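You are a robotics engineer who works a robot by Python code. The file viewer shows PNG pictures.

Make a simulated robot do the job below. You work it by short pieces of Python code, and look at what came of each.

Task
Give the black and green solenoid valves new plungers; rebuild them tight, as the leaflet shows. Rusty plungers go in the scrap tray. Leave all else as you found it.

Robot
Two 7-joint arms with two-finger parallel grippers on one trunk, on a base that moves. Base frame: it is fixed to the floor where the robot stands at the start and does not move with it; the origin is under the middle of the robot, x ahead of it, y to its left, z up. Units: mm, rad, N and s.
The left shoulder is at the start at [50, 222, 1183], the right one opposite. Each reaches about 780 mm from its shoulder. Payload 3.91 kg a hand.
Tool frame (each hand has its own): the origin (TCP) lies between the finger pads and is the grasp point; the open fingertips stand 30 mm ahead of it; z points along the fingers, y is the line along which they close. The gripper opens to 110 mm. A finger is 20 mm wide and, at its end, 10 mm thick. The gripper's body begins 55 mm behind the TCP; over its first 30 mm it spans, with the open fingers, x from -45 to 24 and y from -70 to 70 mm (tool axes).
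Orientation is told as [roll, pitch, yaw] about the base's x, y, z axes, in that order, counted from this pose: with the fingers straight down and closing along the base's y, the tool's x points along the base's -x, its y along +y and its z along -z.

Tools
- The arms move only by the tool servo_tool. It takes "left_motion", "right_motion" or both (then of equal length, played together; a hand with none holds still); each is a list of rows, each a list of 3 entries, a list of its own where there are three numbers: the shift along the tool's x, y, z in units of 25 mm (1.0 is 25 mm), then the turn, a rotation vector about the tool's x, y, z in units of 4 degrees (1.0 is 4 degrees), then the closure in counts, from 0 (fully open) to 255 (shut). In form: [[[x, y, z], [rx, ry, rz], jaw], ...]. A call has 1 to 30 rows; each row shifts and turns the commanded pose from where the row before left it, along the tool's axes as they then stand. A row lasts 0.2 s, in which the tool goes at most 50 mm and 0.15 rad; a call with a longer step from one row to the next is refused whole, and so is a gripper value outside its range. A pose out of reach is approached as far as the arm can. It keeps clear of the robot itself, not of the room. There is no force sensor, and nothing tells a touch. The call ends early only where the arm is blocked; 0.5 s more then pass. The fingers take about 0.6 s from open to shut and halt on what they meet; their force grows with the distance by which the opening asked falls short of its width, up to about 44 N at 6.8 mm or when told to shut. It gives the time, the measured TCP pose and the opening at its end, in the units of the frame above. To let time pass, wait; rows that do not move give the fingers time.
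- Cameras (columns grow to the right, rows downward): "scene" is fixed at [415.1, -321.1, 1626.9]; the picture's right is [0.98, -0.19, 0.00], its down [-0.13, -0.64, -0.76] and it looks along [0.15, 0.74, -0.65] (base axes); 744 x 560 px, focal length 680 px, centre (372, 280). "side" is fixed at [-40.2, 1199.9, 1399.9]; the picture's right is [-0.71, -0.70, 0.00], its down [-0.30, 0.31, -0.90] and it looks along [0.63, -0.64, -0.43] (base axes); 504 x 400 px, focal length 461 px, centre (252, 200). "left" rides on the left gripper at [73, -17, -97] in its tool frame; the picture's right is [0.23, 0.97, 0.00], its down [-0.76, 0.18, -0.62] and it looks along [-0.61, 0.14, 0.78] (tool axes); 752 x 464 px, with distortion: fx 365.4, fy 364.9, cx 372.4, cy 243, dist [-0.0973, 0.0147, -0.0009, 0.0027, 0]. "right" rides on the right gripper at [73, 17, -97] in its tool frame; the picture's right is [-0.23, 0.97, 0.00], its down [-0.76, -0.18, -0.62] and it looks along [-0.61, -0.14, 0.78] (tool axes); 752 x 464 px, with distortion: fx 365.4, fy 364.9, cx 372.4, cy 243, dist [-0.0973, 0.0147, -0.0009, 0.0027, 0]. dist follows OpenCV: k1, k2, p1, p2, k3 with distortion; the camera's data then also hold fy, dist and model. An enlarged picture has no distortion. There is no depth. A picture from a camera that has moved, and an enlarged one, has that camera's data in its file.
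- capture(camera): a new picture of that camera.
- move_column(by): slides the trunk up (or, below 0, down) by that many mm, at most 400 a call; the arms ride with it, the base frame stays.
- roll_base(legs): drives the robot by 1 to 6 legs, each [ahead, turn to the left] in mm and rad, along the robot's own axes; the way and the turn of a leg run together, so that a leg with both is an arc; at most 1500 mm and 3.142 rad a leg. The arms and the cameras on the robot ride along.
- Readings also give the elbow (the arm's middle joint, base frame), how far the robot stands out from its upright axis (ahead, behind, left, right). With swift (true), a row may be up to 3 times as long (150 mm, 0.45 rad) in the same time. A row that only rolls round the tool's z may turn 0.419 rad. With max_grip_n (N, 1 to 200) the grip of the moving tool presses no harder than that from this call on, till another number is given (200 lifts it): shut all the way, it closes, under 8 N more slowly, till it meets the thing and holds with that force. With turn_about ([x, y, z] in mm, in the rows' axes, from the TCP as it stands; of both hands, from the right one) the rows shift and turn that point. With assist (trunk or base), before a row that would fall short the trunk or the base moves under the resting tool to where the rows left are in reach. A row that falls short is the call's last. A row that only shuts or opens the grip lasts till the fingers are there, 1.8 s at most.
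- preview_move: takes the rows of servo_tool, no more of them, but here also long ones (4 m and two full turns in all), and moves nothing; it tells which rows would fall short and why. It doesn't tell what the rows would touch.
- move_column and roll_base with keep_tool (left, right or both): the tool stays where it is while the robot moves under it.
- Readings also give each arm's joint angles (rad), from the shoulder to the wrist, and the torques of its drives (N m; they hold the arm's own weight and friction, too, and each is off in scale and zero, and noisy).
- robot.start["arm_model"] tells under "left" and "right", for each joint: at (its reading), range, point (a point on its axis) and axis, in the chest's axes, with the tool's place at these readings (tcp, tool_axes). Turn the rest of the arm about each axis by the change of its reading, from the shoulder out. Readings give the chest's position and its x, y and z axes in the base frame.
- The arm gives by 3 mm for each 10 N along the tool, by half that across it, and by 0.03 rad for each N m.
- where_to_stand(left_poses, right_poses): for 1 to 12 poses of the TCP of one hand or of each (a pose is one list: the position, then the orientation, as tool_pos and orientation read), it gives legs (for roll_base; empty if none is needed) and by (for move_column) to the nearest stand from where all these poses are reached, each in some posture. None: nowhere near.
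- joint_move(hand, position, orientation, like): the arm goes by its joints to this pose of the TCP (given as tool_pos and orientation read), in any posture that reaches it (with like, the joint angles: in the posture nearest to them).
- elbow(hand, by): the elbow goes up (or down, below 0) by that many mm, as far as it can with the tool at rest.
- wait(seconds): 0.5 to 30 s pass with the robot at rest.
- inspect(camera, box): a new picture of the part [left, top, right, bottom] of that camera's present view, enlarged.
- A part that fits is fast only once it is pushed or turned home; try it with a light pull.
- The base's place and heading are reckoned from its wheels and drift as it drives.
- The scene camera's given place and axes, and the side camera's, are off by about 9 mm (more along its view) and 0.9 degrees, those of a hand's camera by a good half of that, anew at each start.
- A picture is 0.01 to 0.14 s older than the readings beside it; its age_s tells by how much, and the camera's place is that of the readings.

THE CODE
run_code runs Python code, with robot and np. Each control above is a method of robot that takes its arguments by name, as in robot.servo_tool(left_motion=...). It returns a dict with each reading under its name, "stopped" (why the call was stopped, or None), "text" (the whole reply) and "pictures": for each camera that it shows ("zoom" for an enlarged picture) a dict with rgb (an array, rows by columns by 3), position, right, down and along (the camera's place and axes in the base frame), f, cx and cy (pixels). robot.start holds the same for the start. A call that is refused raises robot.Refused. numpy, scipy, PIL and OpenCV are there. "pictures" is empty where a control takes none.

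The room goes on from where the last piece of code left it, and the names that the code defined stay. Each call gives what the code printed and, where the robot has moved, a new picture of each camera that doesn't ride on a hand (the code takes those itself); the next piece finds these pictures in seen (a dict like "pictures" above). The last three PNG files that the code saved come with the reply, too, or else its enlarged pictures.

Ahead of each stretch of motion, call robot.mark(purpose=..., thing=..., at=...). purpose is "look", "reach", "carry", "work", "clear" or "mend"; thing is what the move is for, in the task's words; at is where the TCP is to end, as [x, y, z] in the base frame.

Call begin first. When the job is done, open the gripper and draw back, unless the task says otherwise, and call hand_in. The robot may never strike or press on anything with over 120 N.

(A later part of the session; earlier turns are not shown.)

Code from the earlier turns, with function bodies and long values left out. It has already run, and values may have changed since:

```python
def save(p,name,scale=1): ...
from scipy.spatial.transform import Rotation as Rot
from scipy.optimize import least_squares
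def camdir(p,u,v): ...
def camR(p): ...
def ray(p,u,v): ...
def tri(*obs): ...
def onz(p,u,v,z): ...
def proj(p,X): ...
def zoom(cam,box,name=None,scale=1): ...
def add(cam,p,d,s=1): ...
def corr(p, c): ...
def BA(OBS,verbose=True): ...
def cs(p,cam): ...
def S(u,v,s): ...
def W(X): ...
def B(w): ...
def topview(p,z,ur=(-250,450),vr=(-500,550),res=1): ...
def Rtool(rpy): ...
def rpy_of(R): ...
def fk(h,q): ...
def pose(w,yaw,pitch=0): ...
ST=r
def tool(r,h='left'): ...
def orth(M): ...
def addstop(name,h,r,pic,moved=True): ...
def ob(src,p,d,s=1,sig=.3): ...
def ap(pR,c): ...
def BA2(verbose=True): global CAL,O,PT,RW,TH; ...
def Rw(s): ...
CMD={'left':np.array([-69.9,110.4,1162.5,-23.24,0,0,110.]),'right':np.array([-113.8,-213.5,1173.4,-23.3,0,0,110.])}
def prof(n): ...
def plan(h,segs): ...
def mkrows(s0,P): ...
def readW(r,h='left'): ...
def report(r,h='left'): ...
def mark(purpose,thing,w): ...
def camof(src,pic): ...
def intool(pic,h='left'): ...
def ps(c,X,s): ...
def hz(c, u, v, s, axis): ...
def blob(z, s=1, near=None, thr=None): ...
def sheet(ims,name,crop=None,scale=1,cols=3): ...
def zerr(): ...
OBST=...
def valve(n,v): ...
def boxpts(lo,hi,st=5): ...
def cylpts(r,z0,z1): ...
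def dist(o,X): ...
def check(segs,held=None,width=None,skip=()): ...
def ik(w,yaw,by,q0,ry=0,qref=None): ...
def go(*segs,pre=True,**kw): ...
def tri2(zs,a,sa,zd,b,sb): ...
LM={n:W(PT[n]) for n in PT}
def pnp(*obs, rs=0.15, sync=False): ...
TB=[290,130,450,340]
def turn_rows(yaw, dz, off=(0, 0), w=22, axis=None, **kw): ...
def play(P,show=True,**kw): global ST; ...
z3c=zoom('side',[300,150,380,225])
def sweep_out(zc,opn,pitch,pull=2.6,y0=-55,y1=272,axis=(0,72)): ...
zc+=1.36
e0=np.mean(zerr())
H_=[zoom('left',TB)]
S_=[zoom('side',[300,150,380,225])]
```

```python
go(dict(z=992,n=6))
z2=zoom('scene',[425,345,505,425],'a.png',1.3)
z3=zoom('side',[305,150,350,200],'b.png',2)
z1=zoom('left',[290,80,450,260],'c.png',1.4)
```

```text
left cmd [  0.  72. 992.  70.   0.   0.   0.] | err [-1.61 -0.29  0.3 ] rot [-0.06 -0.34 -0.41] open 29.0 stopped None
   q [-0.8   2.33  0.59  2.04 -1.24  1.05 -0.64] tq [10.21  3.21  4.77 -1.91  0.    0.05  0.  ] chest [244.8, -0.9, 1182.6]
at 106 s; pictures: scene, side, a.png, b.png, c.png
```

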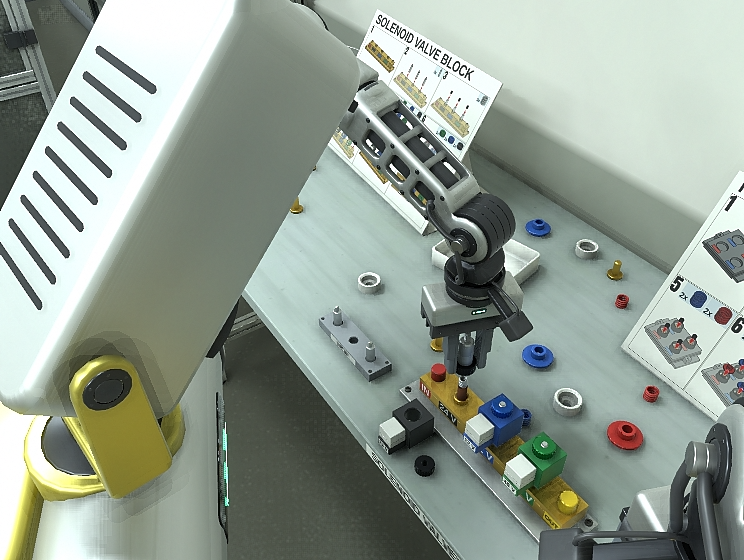

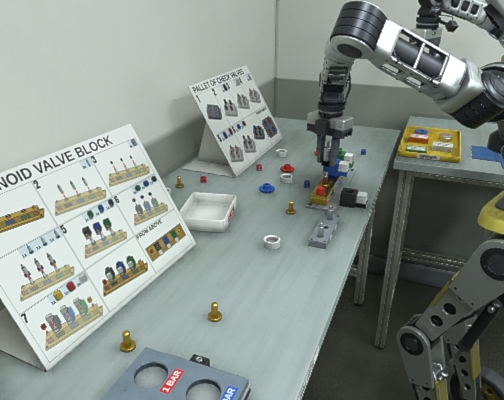

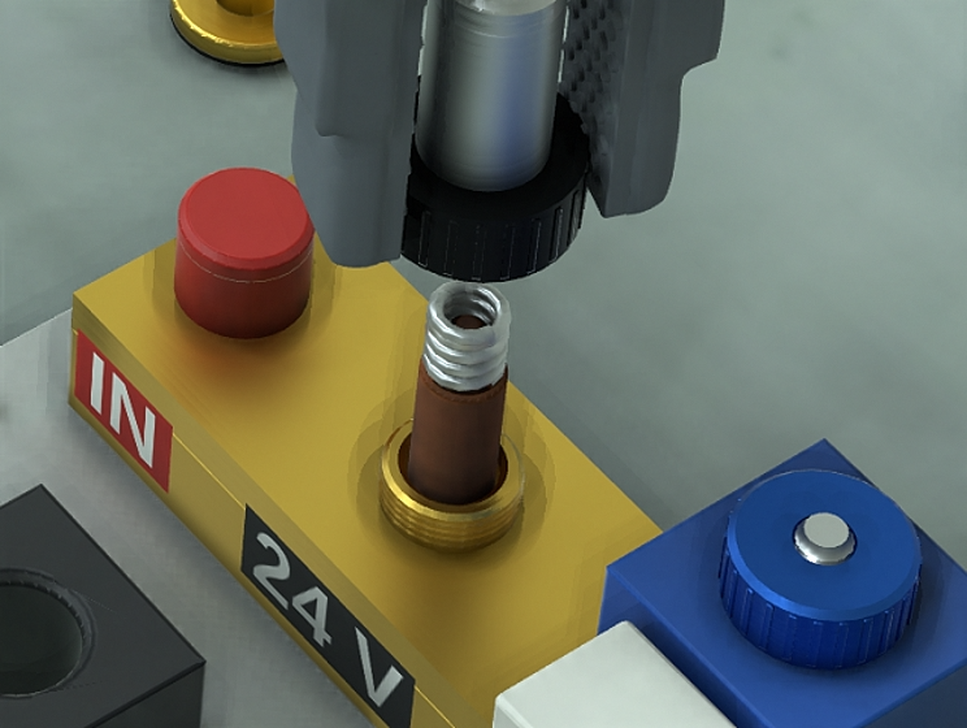

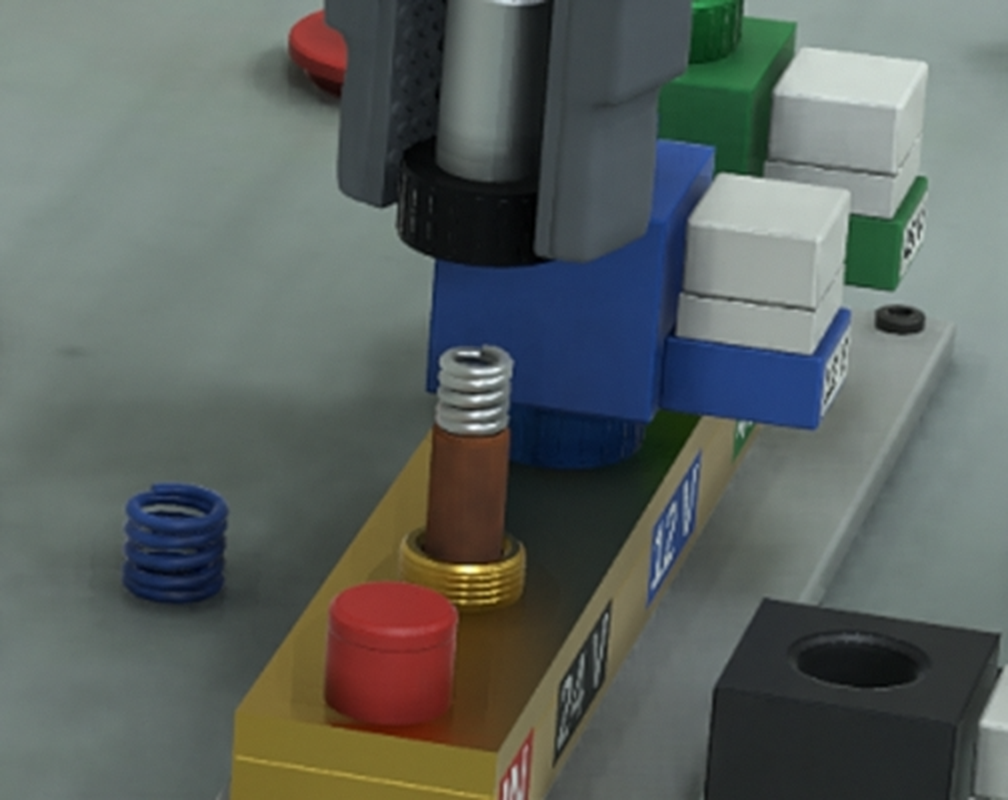

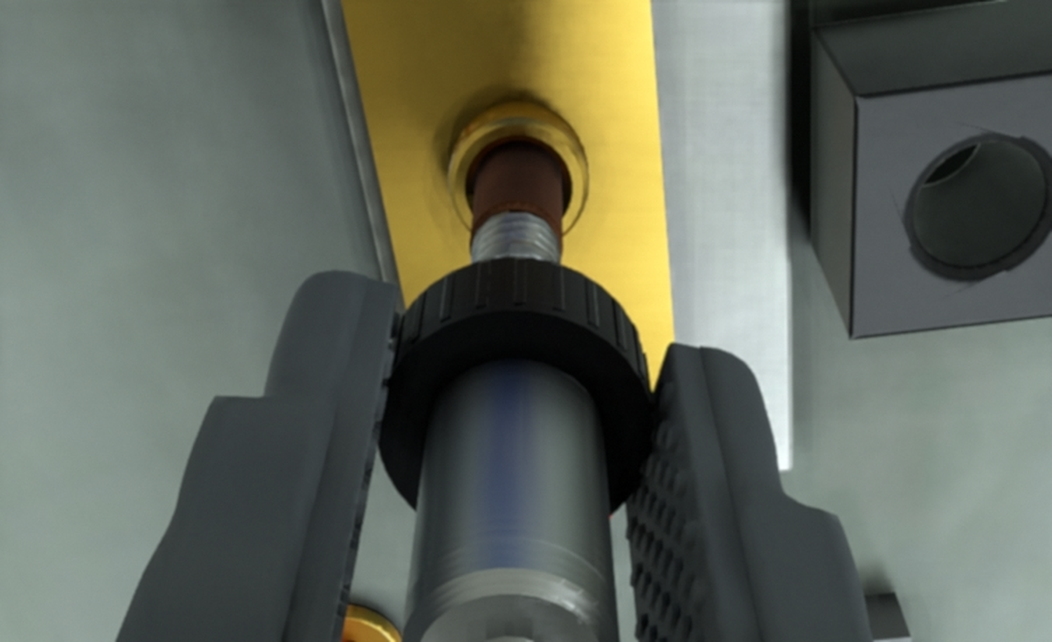

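```python
SPk=tri2(z2,(469,310),1.3,z3,(476,357),2)
tri2(z2,(453,466),1.3,z3,(463,547),2)
c=camof('side',z3)
print('spring sides',hz(c,438,395,2,(0,72)),hz(c,512,395,2,(0,72)),'plunger sides',hz(c,430,470,2,(0,72)),hz(c,507,470,2,(0,72)),'boss',hz(c,400,560,2,(0,72)),hz(c,526,560,2,(0,72)))
print('spring bottom front',hz(c,472,436,2,(-1.3,78.3)))
c=camof('scene',z2); print('boss bore',onz(c,399,466,902) if 0 else (hz(c,399,462,1.3,(0,72)),hz(c,509,468,1.3,(0,72))),'spring id',hz(c,446,308,1.3,(0,72)),hz(c,494,310,1.3,(0,72)),'pin top',hz(c,470,326,1.3,(0,72)))
z3_old=z3; z2_old=z2
OBST['kplunger']=('c',(0,72),7,941); OBST['kboss']=('c',(0,72),11,902)
for n in('ktube','kcollar','knut'): OBST.pop(n)
TUBE=np.vstack([cylpts(15,19.2,33.2),cylpts(9.5,-17,19)])
segs=[dict(uv=(-94,150),n=7),dict(z=894,ov=3,n=9)]
if check(segs,held=TUBE,width=30)>3:
    go(*segs)
    z2=zoom('scene',[335,345,435,445],'a.png',1.3)
    z3=zoom('side',[325,180,375,235],'b.png',2)
    z1=zoom('left',TB,'c.png',1.2)
```

```text
tri [ -0.09  71.89 936.7 ] [0.12 0.12]
tri [  0.01  71.63 901.87] [0.04 0.04]
spring sides (np.float64(929.5319600567492), np.float64(5.8655512897067945)) (np.float64(930.3526460340371), np.float64(-6.443142702952647)) plunger sides (np.float64(915.7854876006837), np.float64(6.339287264653379)) (np.float64(916.6675525977882), np.float64(-6.529238247672566)) boss (np.float64(898.8941384941988), np.float64(10.350903944722559)) (np.float64(900.3991306201453), np.float64(-10.824513132991859))
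spring bottom front (np.float64(925.0708315384429), np.float64(-0.3446969651651031))
boss bore ((np.float64(900.9163446941847), np.float64(7.663054045135663)), (np.float64(903.0913451400629), np.float64(-8.48406660173487))) spring id (np.float64(936.1696414280076), np.float64(3.3675503572175325)) (np.float64(937.1576135145059), np.float64(-3.496436584553293)) pin top (np.float64(932.989009128176), np.float64(-0.3547183792511075))
rows 13 max step 30.5 0.0 near: {}
left cmd [-94. 150. 894.  70.   0.   0.   0.] | err [-0.46  1.68 -0.1 ] rot [-0.06 -0.34 -0.41] open 29.0 stopped None
   q [-0.85  2.03  0.28  2.39 -1.84  0.94 -0.35] tq [ 6.43  5.04  3.97  1.22 -0.01  0.03  0.07] chest [244.8, -0.9, 1182.2]
at 109 s; pictures: scene, side, a.png, b.png, c.png
```

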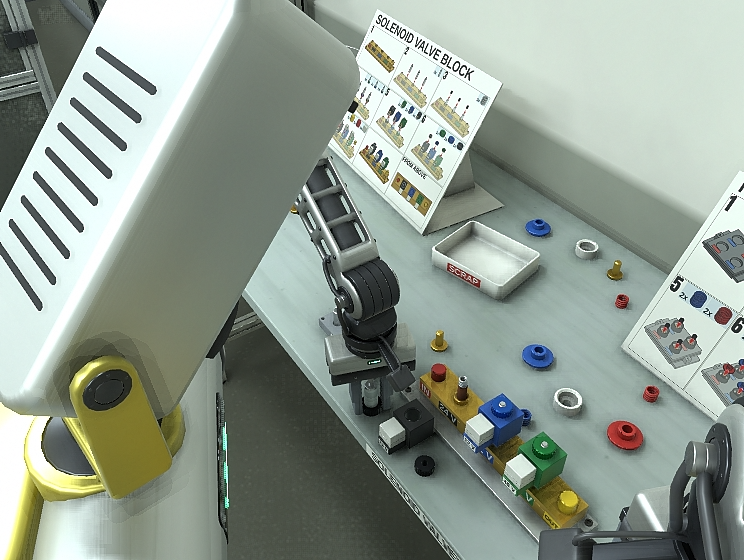

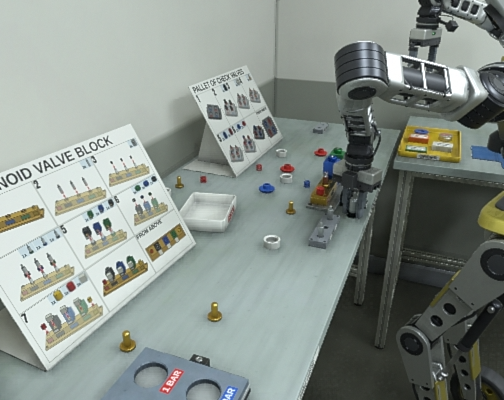

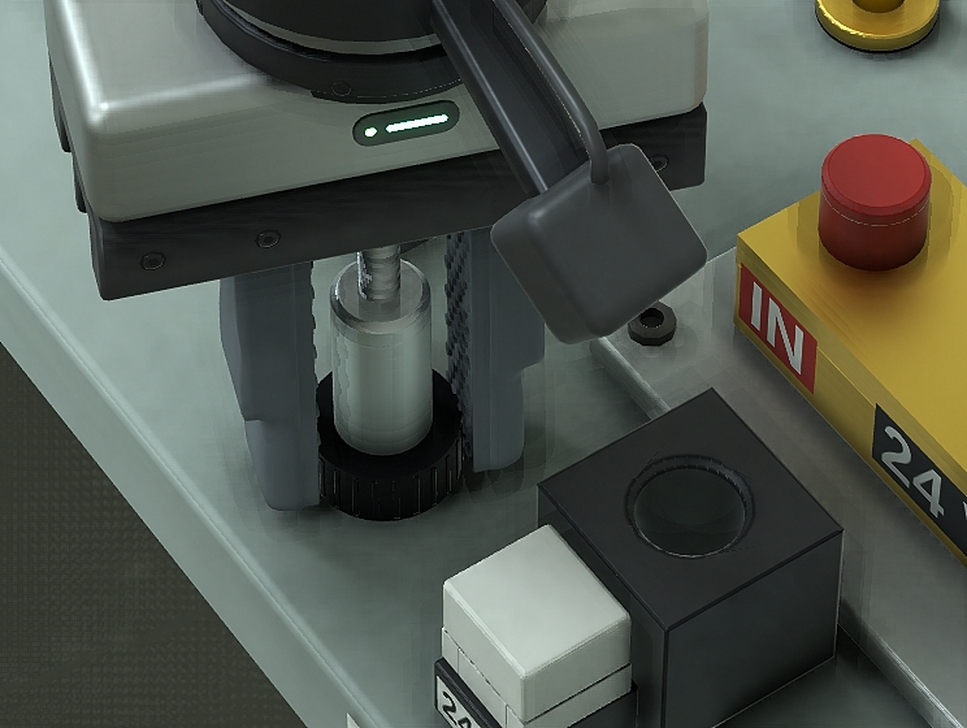

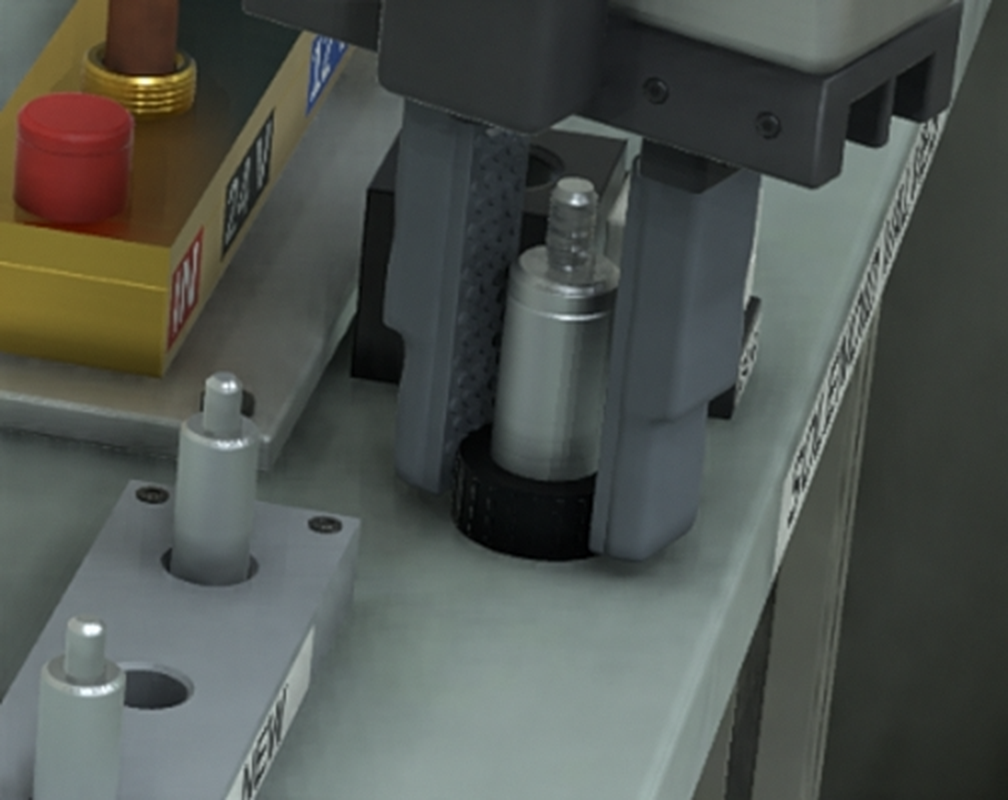

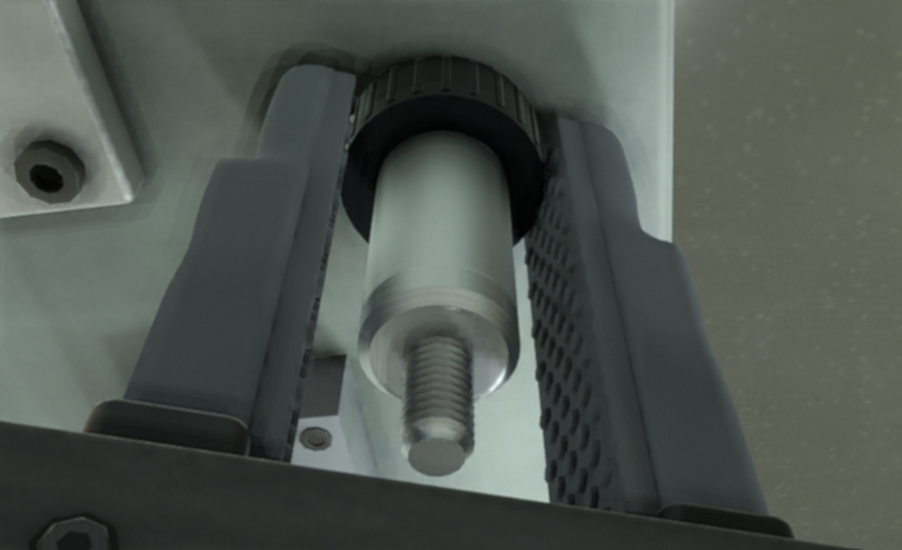

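```python
Xs=tri2(z2,(379,293),1.3,z3,(568,272),2); print(hz(camof('side',z3),576,185,2,Xs[:2]))
mark('clear','tube of the black solenoid valve',(-94,150,980))
go(dict(op=42,n=1),show=False)
OBST['ptube']=('c',tuple(Xs[:2]),9.5,927); OBST['pcollar']=('c',tuple(Xs[:2]),15,876)
CMD['left'][:6]+=[-.5,0,0,-.4,0,-.15]
mark('reach','spring of the black solenoid valve',(0,72,957))
segs=[dict(z=985,n=6),dict(uv=(0,72),op=24,ry=0,n=7,ov=2),dict(z=957.3,ov=2,n=5)]
if check(segs)>2:
    go(*segs)
    z1=zoom('left',[300,130,440,270],'a.png',1.4)
    z2=zoom('scene',[425,345,505,425],'b.png',1.3)
    z3=zoom('side',[305,150,350,200],'c.png',2)
    zt_s=zoom('scene',[340,365,400,425]); zt_d=zoom('side',[335,185,370,225])
```

```text
tri [-94.34 151.7  909.37] [0.07 0.07]
(np.float64(925.7629889828665), np.float64(0.0849850421479196))
rows 14 max step 30.6 0.0 near: {('fing', 'ptube'): 11.1, ('fing', 'pcollar'): 5.6, ('fing', 'kplunger'): 5.2}
left cmd [  0.   72.  957.3  69.6   0.    0.   24. ] | err [0.52 2.39 0.4 ] rot [ 0.12 -0.17  0.1 ] open 24.4 stopped None
   q [-0.89  2.35  0.56  2.02 -1.31  0.97 -0.61] tq [10.1   3.37  4.29 -1.56 -0.09 -0.03  0.05] chest [244.7, -0.9, 1183.2]
at 113 s; pictures: scene, side, a.png, b.png, c.png
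```

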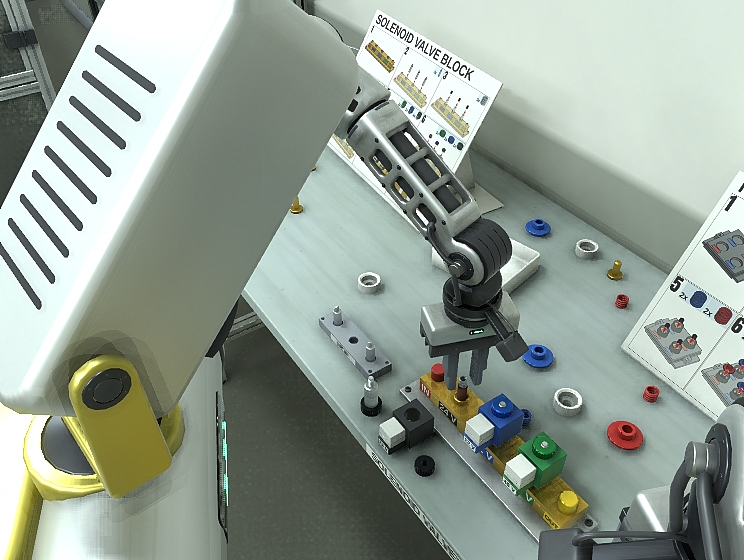

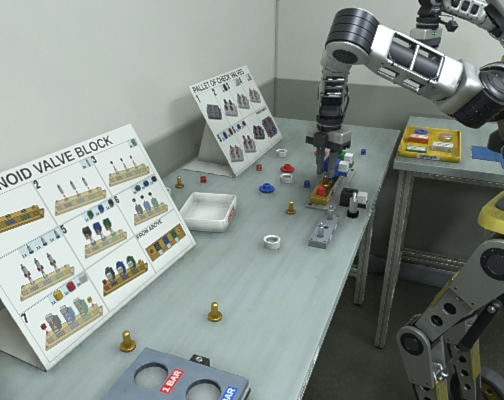

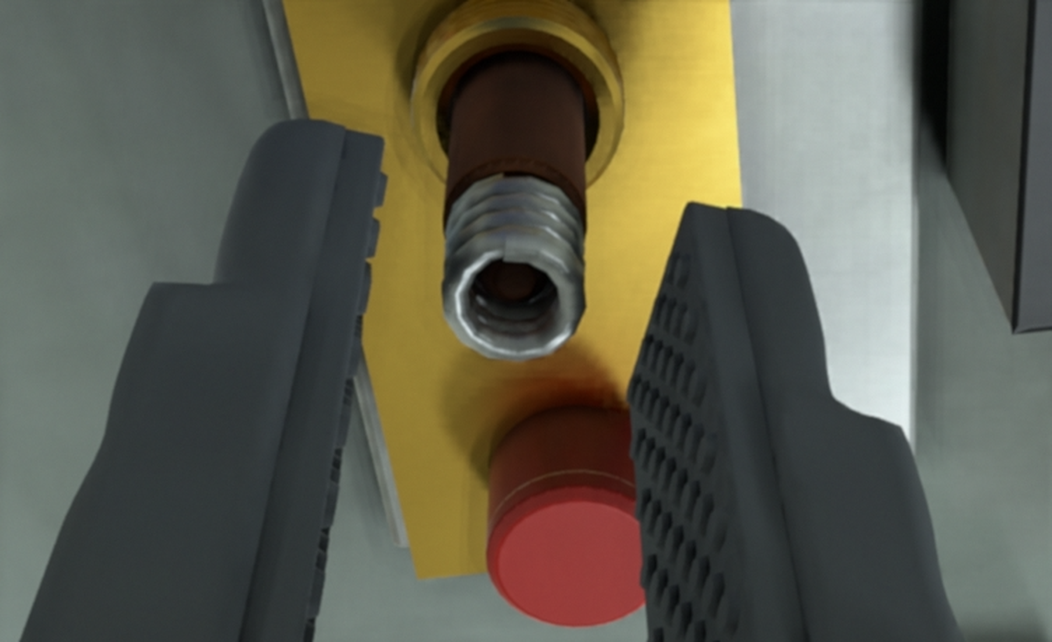

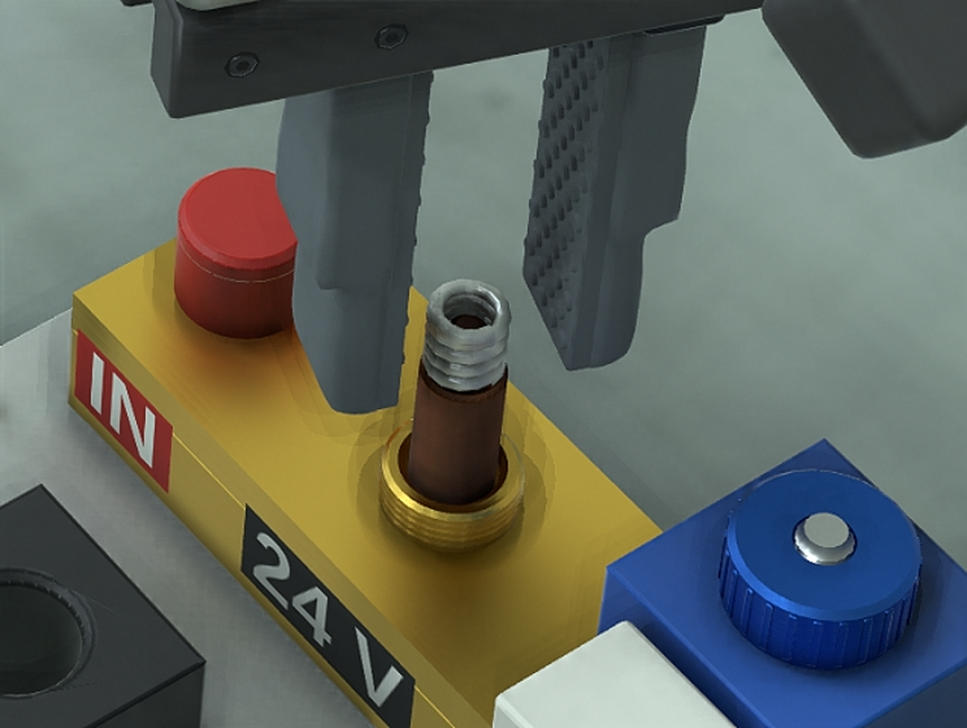

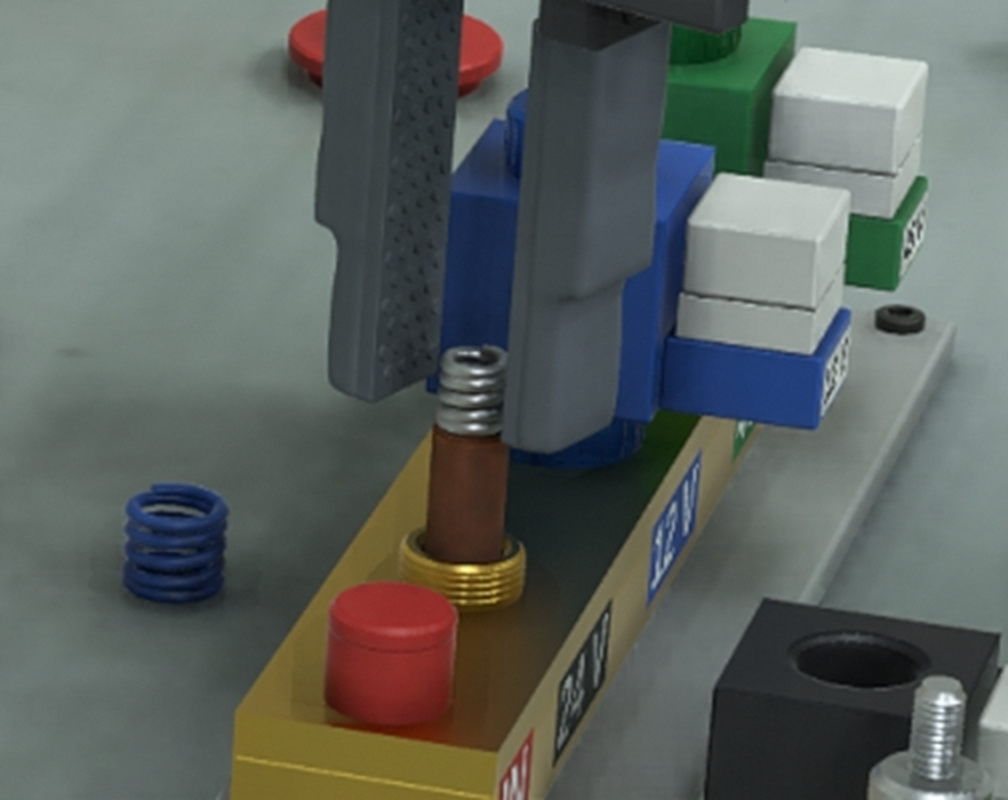

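```python
def pnp2(hand=(),fixed=(),rs=.15):
    # hand: (pic,scale,{W point: uv}); fixed: (cam,pic,scale,{(sx,sy) finger corner or tool xyz: uv})
    s0=CMD['left'].copy(); he,Rh=CAL['HE']['left']; D=[]; F=[]; fg=CAL['fg']; op=ST['left_opening']
    for pic,sc,d in hand:
        for k,uv in d.items(): D.append((np.array(LM[k] if isinstance(k,str) else k,float),camdir(pic,*S(*uv,sc))))
    for cam,pic,sc,d in fixed:
        for k,uv in d.items():
            P=np.array(k,float) if len(k)==3 else np.array([k[0]*fg[0],k[1]*(op/2+fg[1]),fg[2]])
            F.append((P,ray(camof(cam,pic),*S(*uv,sc)),.3 if cam=='scene' else .45))
    _,Rr=readW(ST)
    def f(x,det=False):
        s=s0.copy(); s[:6]+=x; R=Rw(s); o=s[:3]+R@he; Rc=R@Rh; r=[]; dd=[]
        for P,d in D:
            q=Rc.T@(P-o); e=(q[:2]/q[2]-d[:2])*q[2]/np.linalg.norm(d); r+=list(e/.25); dd.append(np.linalg.norm(e))
        for P,(oo,d),sg in F:
            e=np.cross(s[:3]+R@P-oo,d); r+=list(e/sg); dd.append(np.linalg.norm(e))
        if det: return np.array(dd)
        return np.r_[r,x[:3]/3,np.degrees(Rot.from_matrix(R@Rr.T).as_rotvec())/rs]
    x=least_squares(f,np.zeros(6)).x; print('true',(s0[:6]+x),'off',x,'res',f(x,True)); return s0[:6]+x
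T=pnp2([(z1,1.4,{tuple(SPk):(514,304),'red':(576,562)})],[('scene',z2,1.3,{(-1,-1):(523,277),(1,-1):(569,371)}),('side',z3,2,{(-1,-1):(374,402),(-1,1):(502,446)})])
print(onz(intool(z1),*S(514,304,1.4),T[2]-936.7))
```

```text
true [  0.08  73.3  958.42  69.75  -0.07  -0.23] off [ 0.08  1.3   1.12  0.15 -0.07 -0.23] res [0.07 0.42 0.58 0.42 0.26 0.7 ]
[ 1.46 -0.23 21.72]
at 113 s; pictures: none, as the robot has not moved
```

```python
CMD['left'][:6]=[0.05,73.2,958.3,69.75,0,-.15]
go(dict(uv=(-.1,71.9),z=957.4,ry=0,op=19,n=2),dict(op=0,n=1),max_grip_n=12)
SB=[300,130,440,270]
za=zoom('left',SB)
mark('carry','spring of the black solenoid valve',(75,100,894))
go(dict(dz=16,n=4))
zb=zoom('left',SB); sheet([za,zb],'a.png',crop=(200,0,560,330),scale=1.6)
z2=zoom('scene',[425,345,505,425],'b.png',1.3)
z3=zoom('side',[305,150,350,200],'c.png',2)
```

```text
left cmd [ -0.1   71.9  957.4   69.75   0.     0.     0.  ] | err [ 0.66  1.06 -0.7 ] rot [-0.38  0.14 -0.05] open 11.6 stopped None
   q [-0.89  2.35  0.56  2.02 -1.3   0.96 -0.62] tq [10.24  2.97  4.37 -1.66 -0.05  0.02 -0.01] chest [244.8, -1.0, 1183.1]
left cmd [ -0.1   71.9  973.4   69.75   0.     0.     0.  ] | err [ 0.42  0.51 -0.7 ] rot [-0.45  0.11 -0.16] open 11.6 stopped None
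   q [-0.85  2.34  0.58  2.02 -1.27  1.   -0.63] tq [10.26  2.96  4.6  -1.53  0.    0.07  0.01] chest [244.8, -0.9, 1183.1]
at 116 s; pictures: scene, side, a.png, b.png, c.png
```

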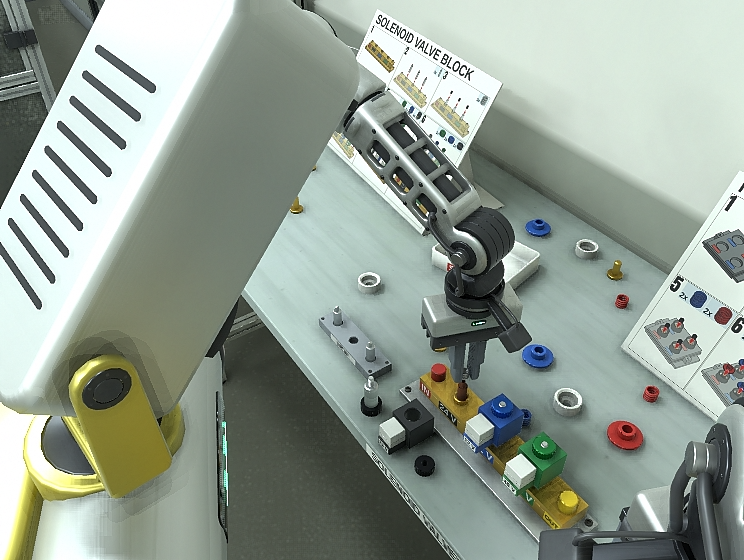

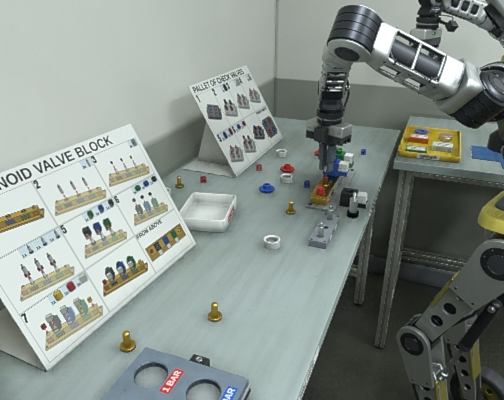

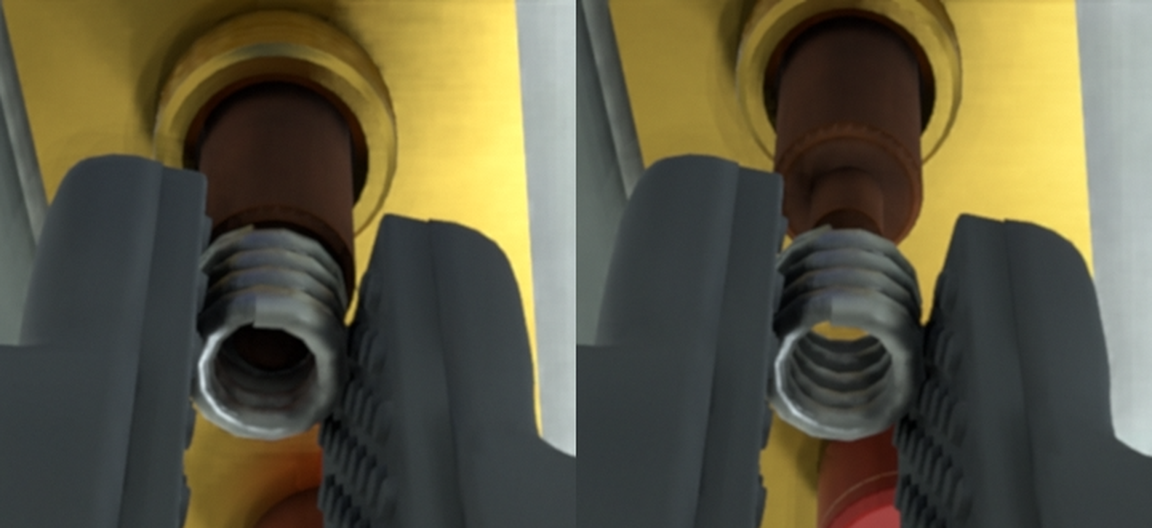

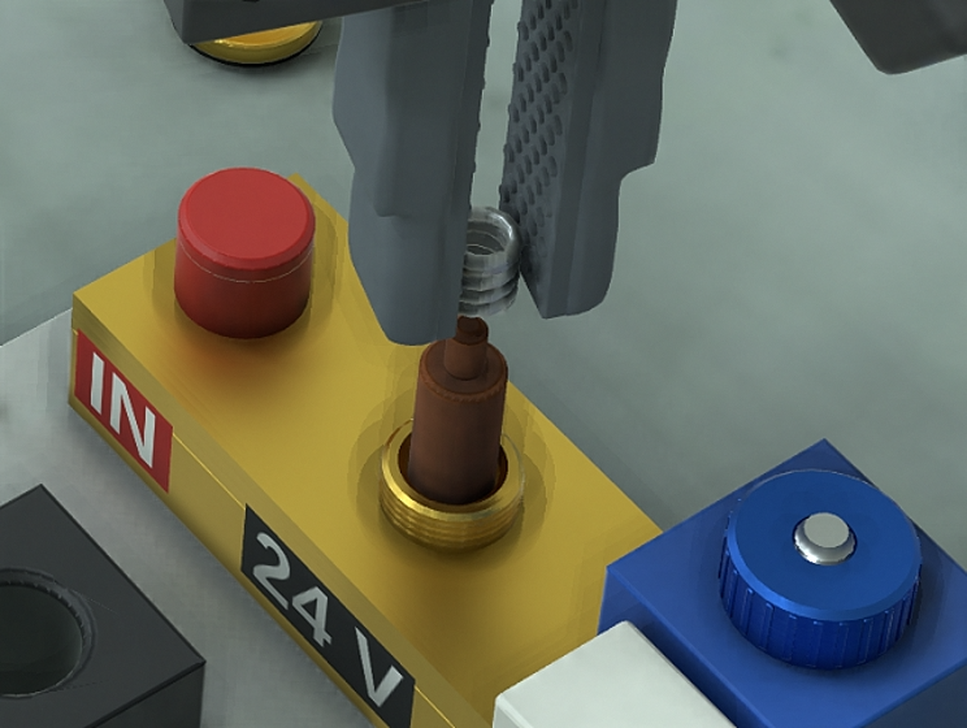

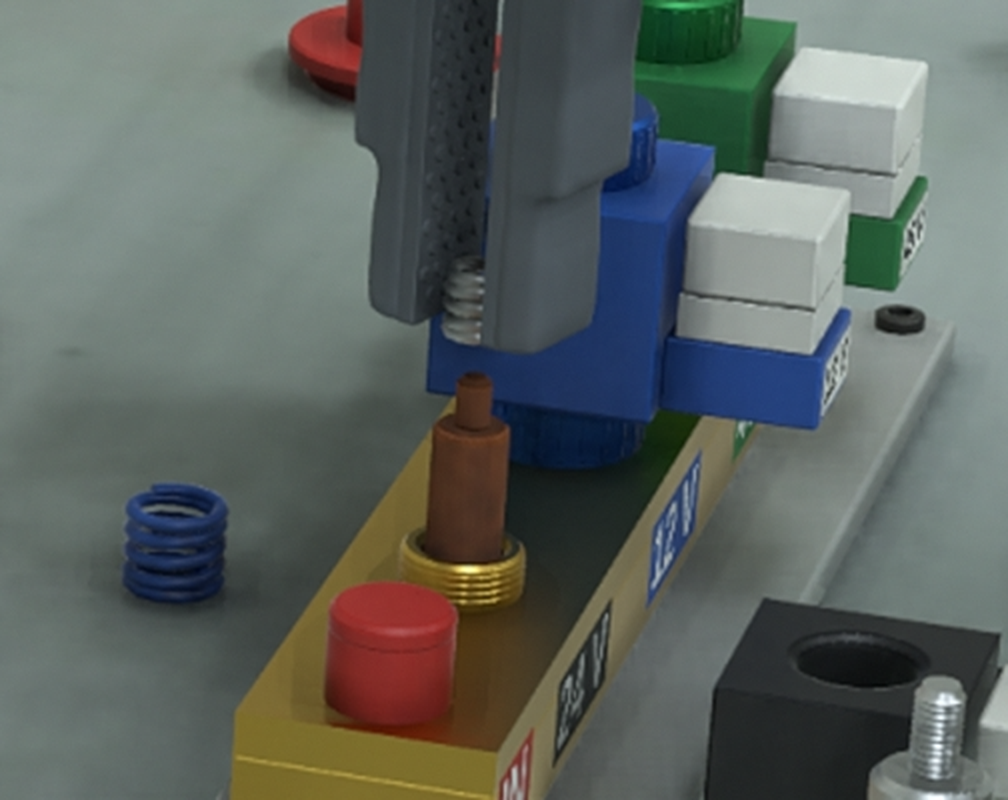

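```python
PINk=tri2(z2,(472,326),1.3,z3,(476,377),2)
OBST['kplunger']=('c',(0,72),6.5,933)
SPR=cylpts(6.2,20.4,32.4)
segs=[dict(uv=(78,104),n=6),dict(z=893.6,ov=3,n=8)]
if check(segs,held=SPR,width=12)>3:
    go(*segs)
    z1=zoom('left',SB,'a.png',1.4)
    z2=zoom('scene',[465,335,535,405],'b.png',1.3)
    z3=zoom('side',[280,170,320,215],'c.png',2)
```

```text
tri [  0.1   71.42 933.12] [0.26 0.26]
rows 11 max step 25.6 0.0 near: {('fing', 'kplunger'): 10.4, ('held', 'kplunger'): 8.0}
left cmd [ 78.   104.   893.6   69.75   0.     0.     0.  ] | err [ 0.63  0.55 -0.9 ] rot [-0.32  0.12 -0.05] open 11.6 stopped None
   q [-1.14  2.35  0.58  1.67 -1.26  0.89 -0.91] tq [11.58  2.36  4.42 -1.76 -0.01 -0.04 -0.01] chest [244.7, -1.0, 1182.6]
at 118 s; pictures: scene, side, a.png, b.png, c.png
```

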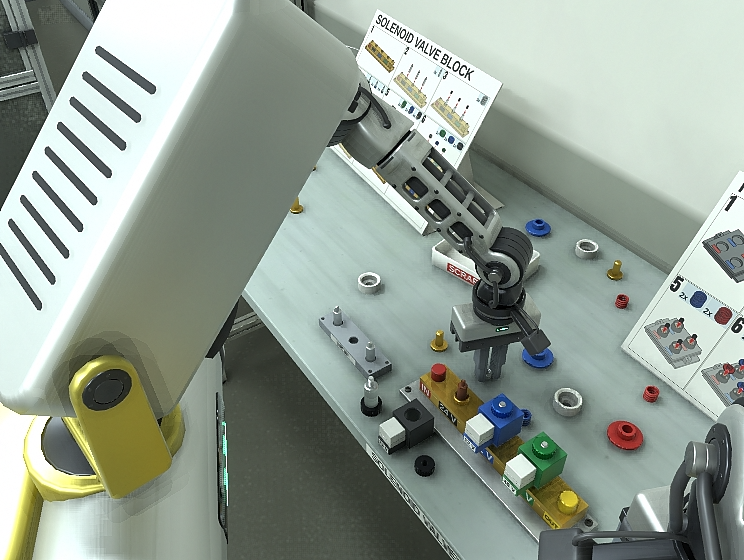

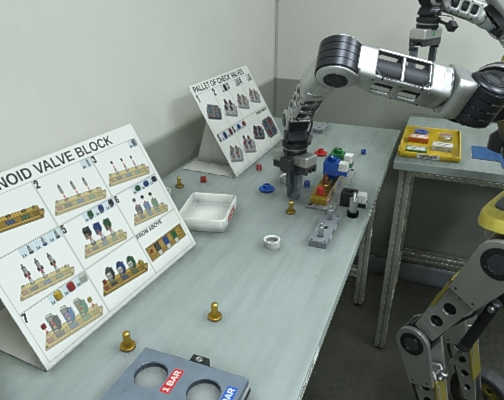

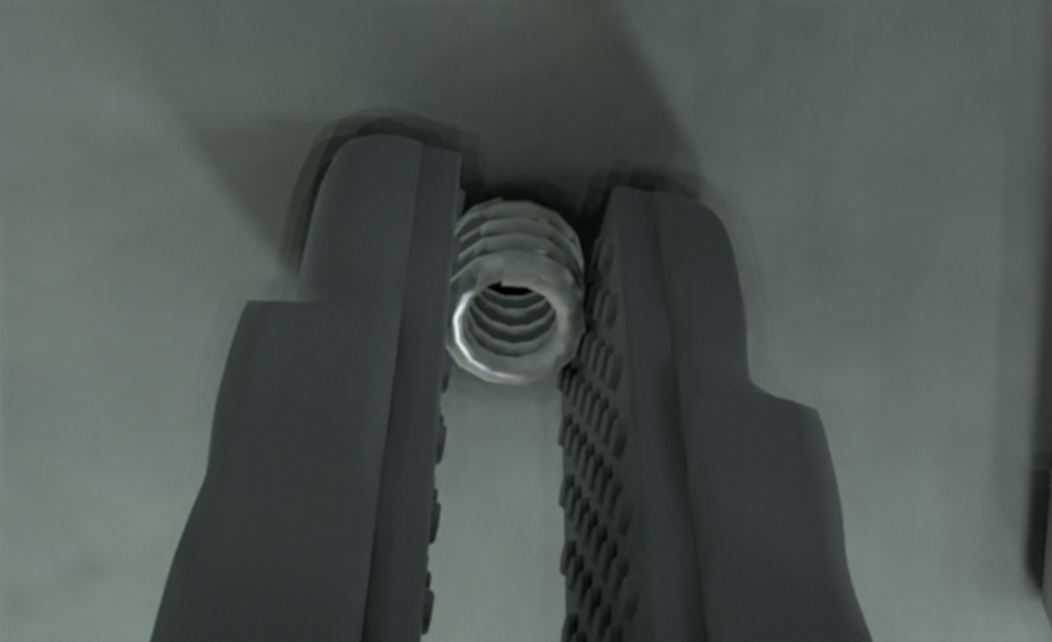

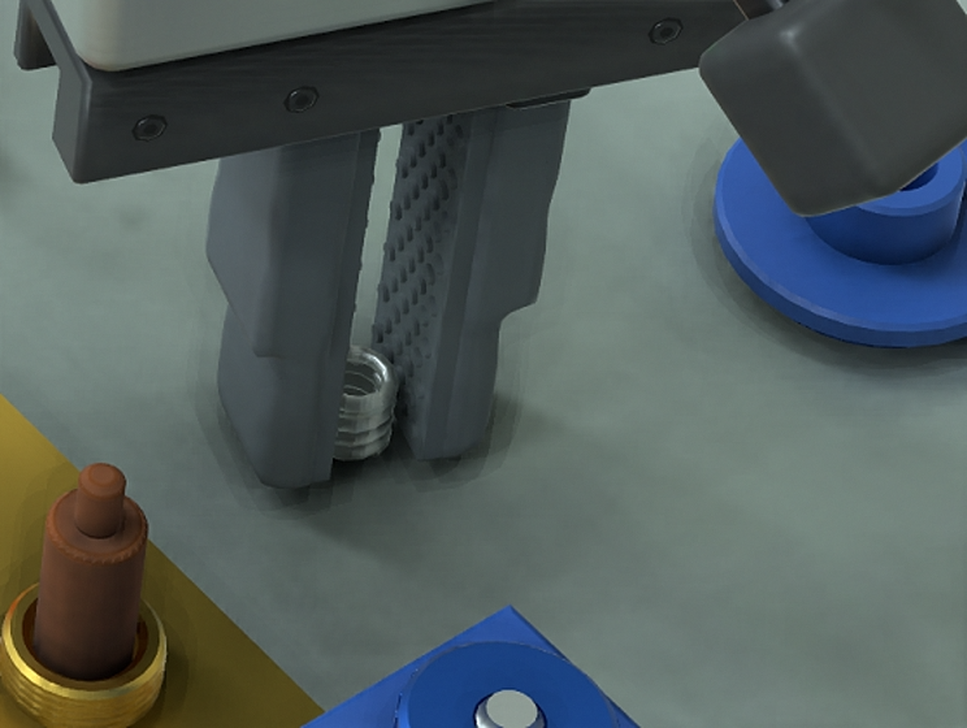

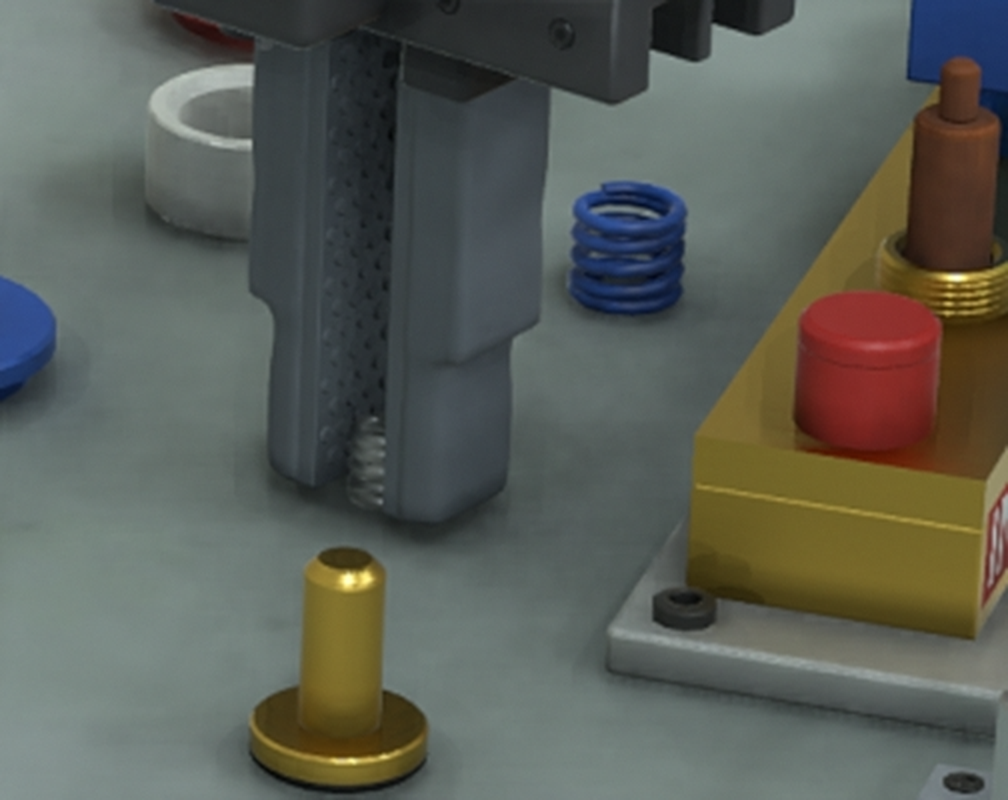

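```python
T=pnp2([],[('scene',z2,1.3,{(1,-1):(424,461),(1,1):(331,479)}),('side',z3,2,{(-1,-1):(316,486),(-1,1):(385,516)})])
tri2(z2,(355,373),1.3,z3,(388,429),2)
print(hz(intool(z1),515,327,1.4,(0,0)))
```

```text
true [ 78.62 103.64 893.95  69.74  -0.01   0.38] off [ 0.62 -0.36  0.35 -0.01 -0.01  0.38] res [0.61 0.21 0.46 1.16]
tri [ 78.56 104.2  872.87] [0.35 0.35]
(np.float64(20.512636645310636), np.float64(-0.1803442822782636))
at 118 s; pictures: none, as the robot has not moved
```

```python
mark('clear','spring of the black solenoid valve',(78,104,970))
go(dict(op=24,n=1),show=False)
OBST['pspring']=('c',(78.5,104),6.2,873)
mark('reach','rusty plunger of the black solenoid valve',(0,72,937))
segs=[dict(z=975,n=6),dict(uv=(0,71.8),n=6,ov=3),dict(z=937,ov=1,n=5)]
if check(segs)>2:
    go(*segs)
    z1=zoom('left',[300,130,440,290],'a.png',1.4)
    z2=zoom('scene',[435,345,515,425],'b.png',1.3)
    z3=zoom('side',[285,160,345,215],'c.png',2)
```

```text
rows 13 max step 25.6 0.0 near: {('fing', 'pspring'): 5.5, ('fing', 'kplunger'): 5.4, ('fing', 'kboss'): 5.1}
left cmd [  0.    71.8  937.    69.75   0.     0.    24.  ] | err [ 0.68 -0.09 -0.6 ] rot [-0.28  0.23 -0.05] open 24.7 stopped None
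   q [-0.95  2.37  0.55  2.   -1.34  0.92 -0.6 ] tq [10.15  2.95  4.2  -1.31 -0.12 -0.07  0.07] chest [243.9, -0.0, 1182.0]
at 121 s; pictures: scene, side, a.png, b.png, c.png
```

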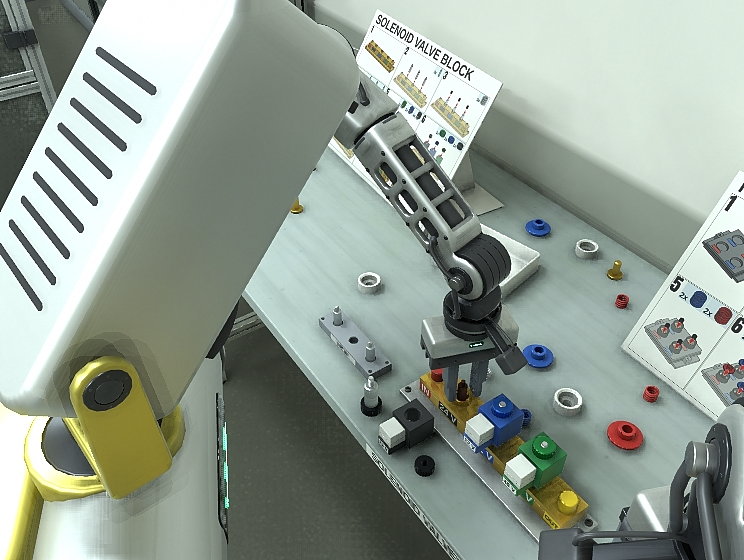

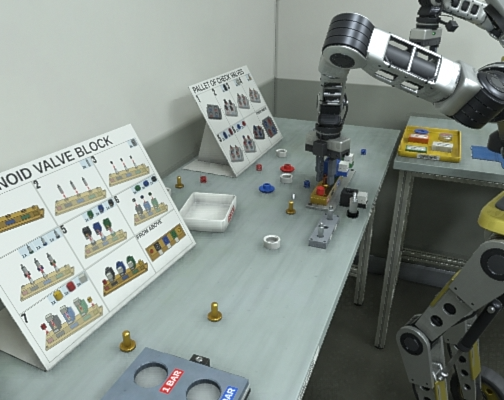

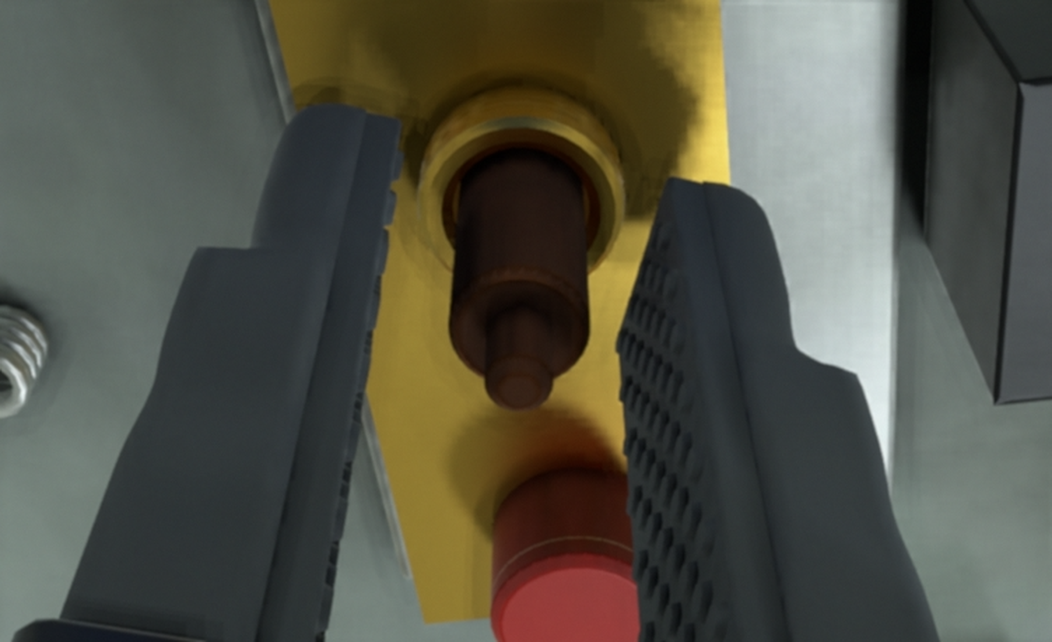

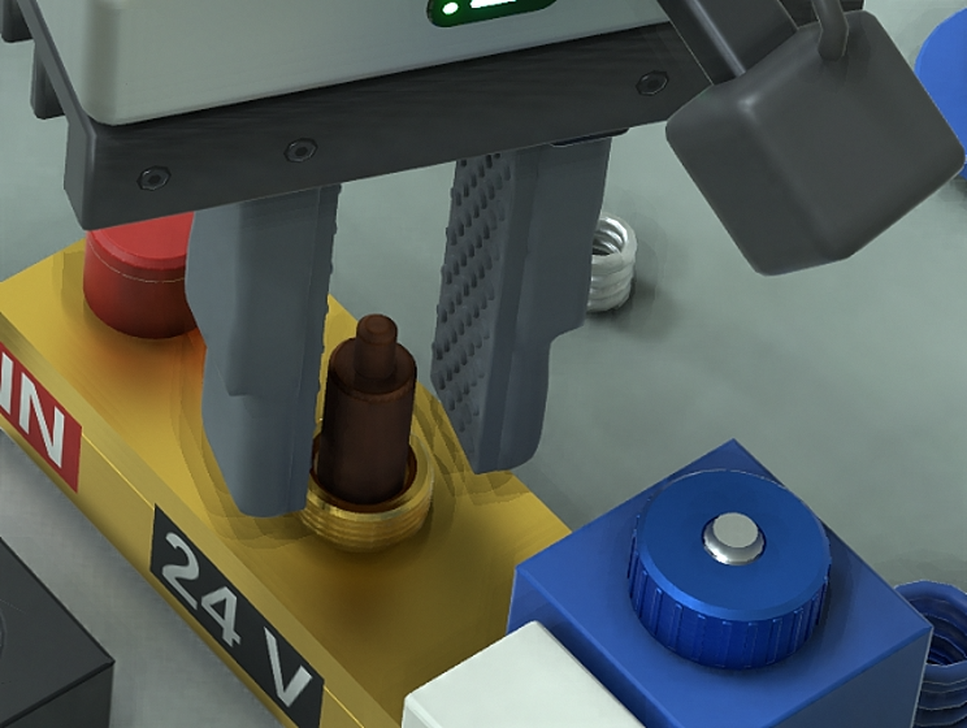

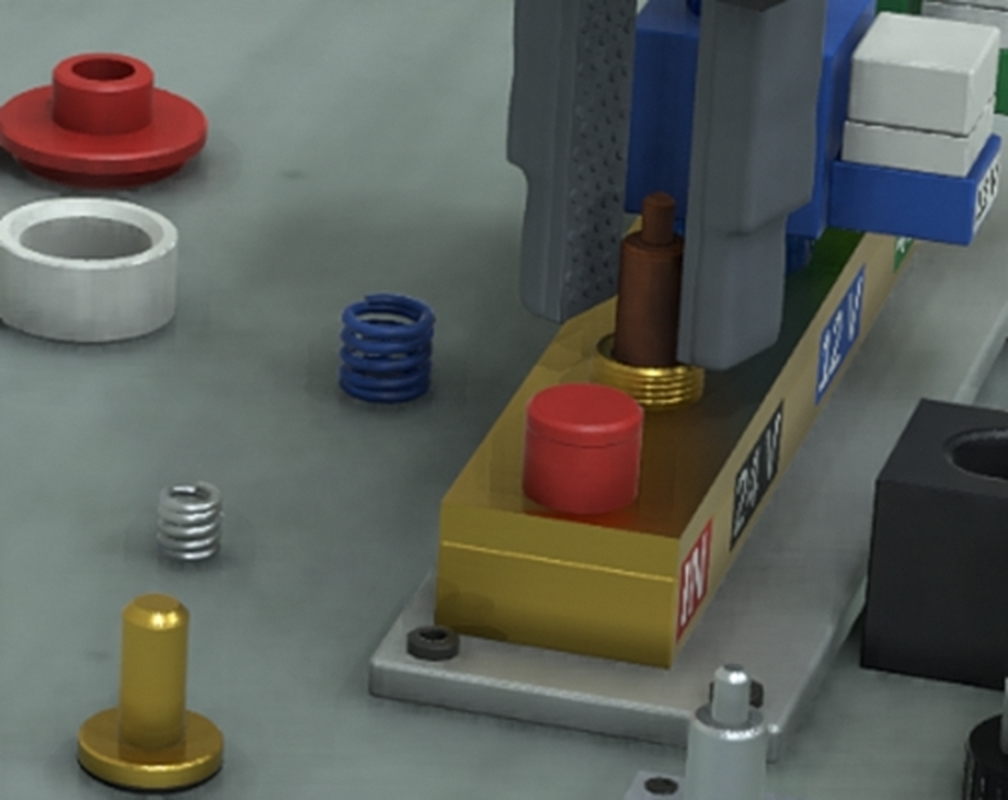

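```python
go(dict(op=0,n=1),max_grip_n=25)
PB=[300,110,440,290]
zp0=zoom('left',PB)
mark('carry','rusty plunger of the black solenoid valve',(225,290,915))
go(dict(dz=32,n=5))
zp1=zoom('left',PB); sheet([zp0,zp1],'a.png',crop=(220,0,540,400),scale=1.6)
z2=zoom('scene',[425,345,505,425],'b.png',1.3)
z3=zoom('side',[305,150,350,200],'c.png',2)
```

```text
left cmd [  0.    71.8  937.    69.75   0.     0.     0.  ] | err [ 0.5  -0.01 -0.8 ] rot [-0.28  0.23 -0.05] open 11.8 stopped None
   q [-0.95  2.37  0.55  2.   -1.34  0.92 -0.6 ] tq [10.51  2.79  4.29 -1.24 -0.06  0.01  0.04] chest [243.9, -0.0, 1182.0]
left cmd [  0.    71.8  969.    69.75   0.     0.     0.  ] | err [-0.58  2.3  -1.6 ] rot [-0.28  0.23 -0.05] open 11.8 stopped None
   q [-0.86  2.34  0.57  2.02 -1.27  0.99 -0.63] tq [10.55  3.29  4.74 -1.94  0.03  0.06 -0.01] chest [243.9, -0.0, 1182.0]
at 124 s; pictures: scene, side, a.png, b.png, c.png
```

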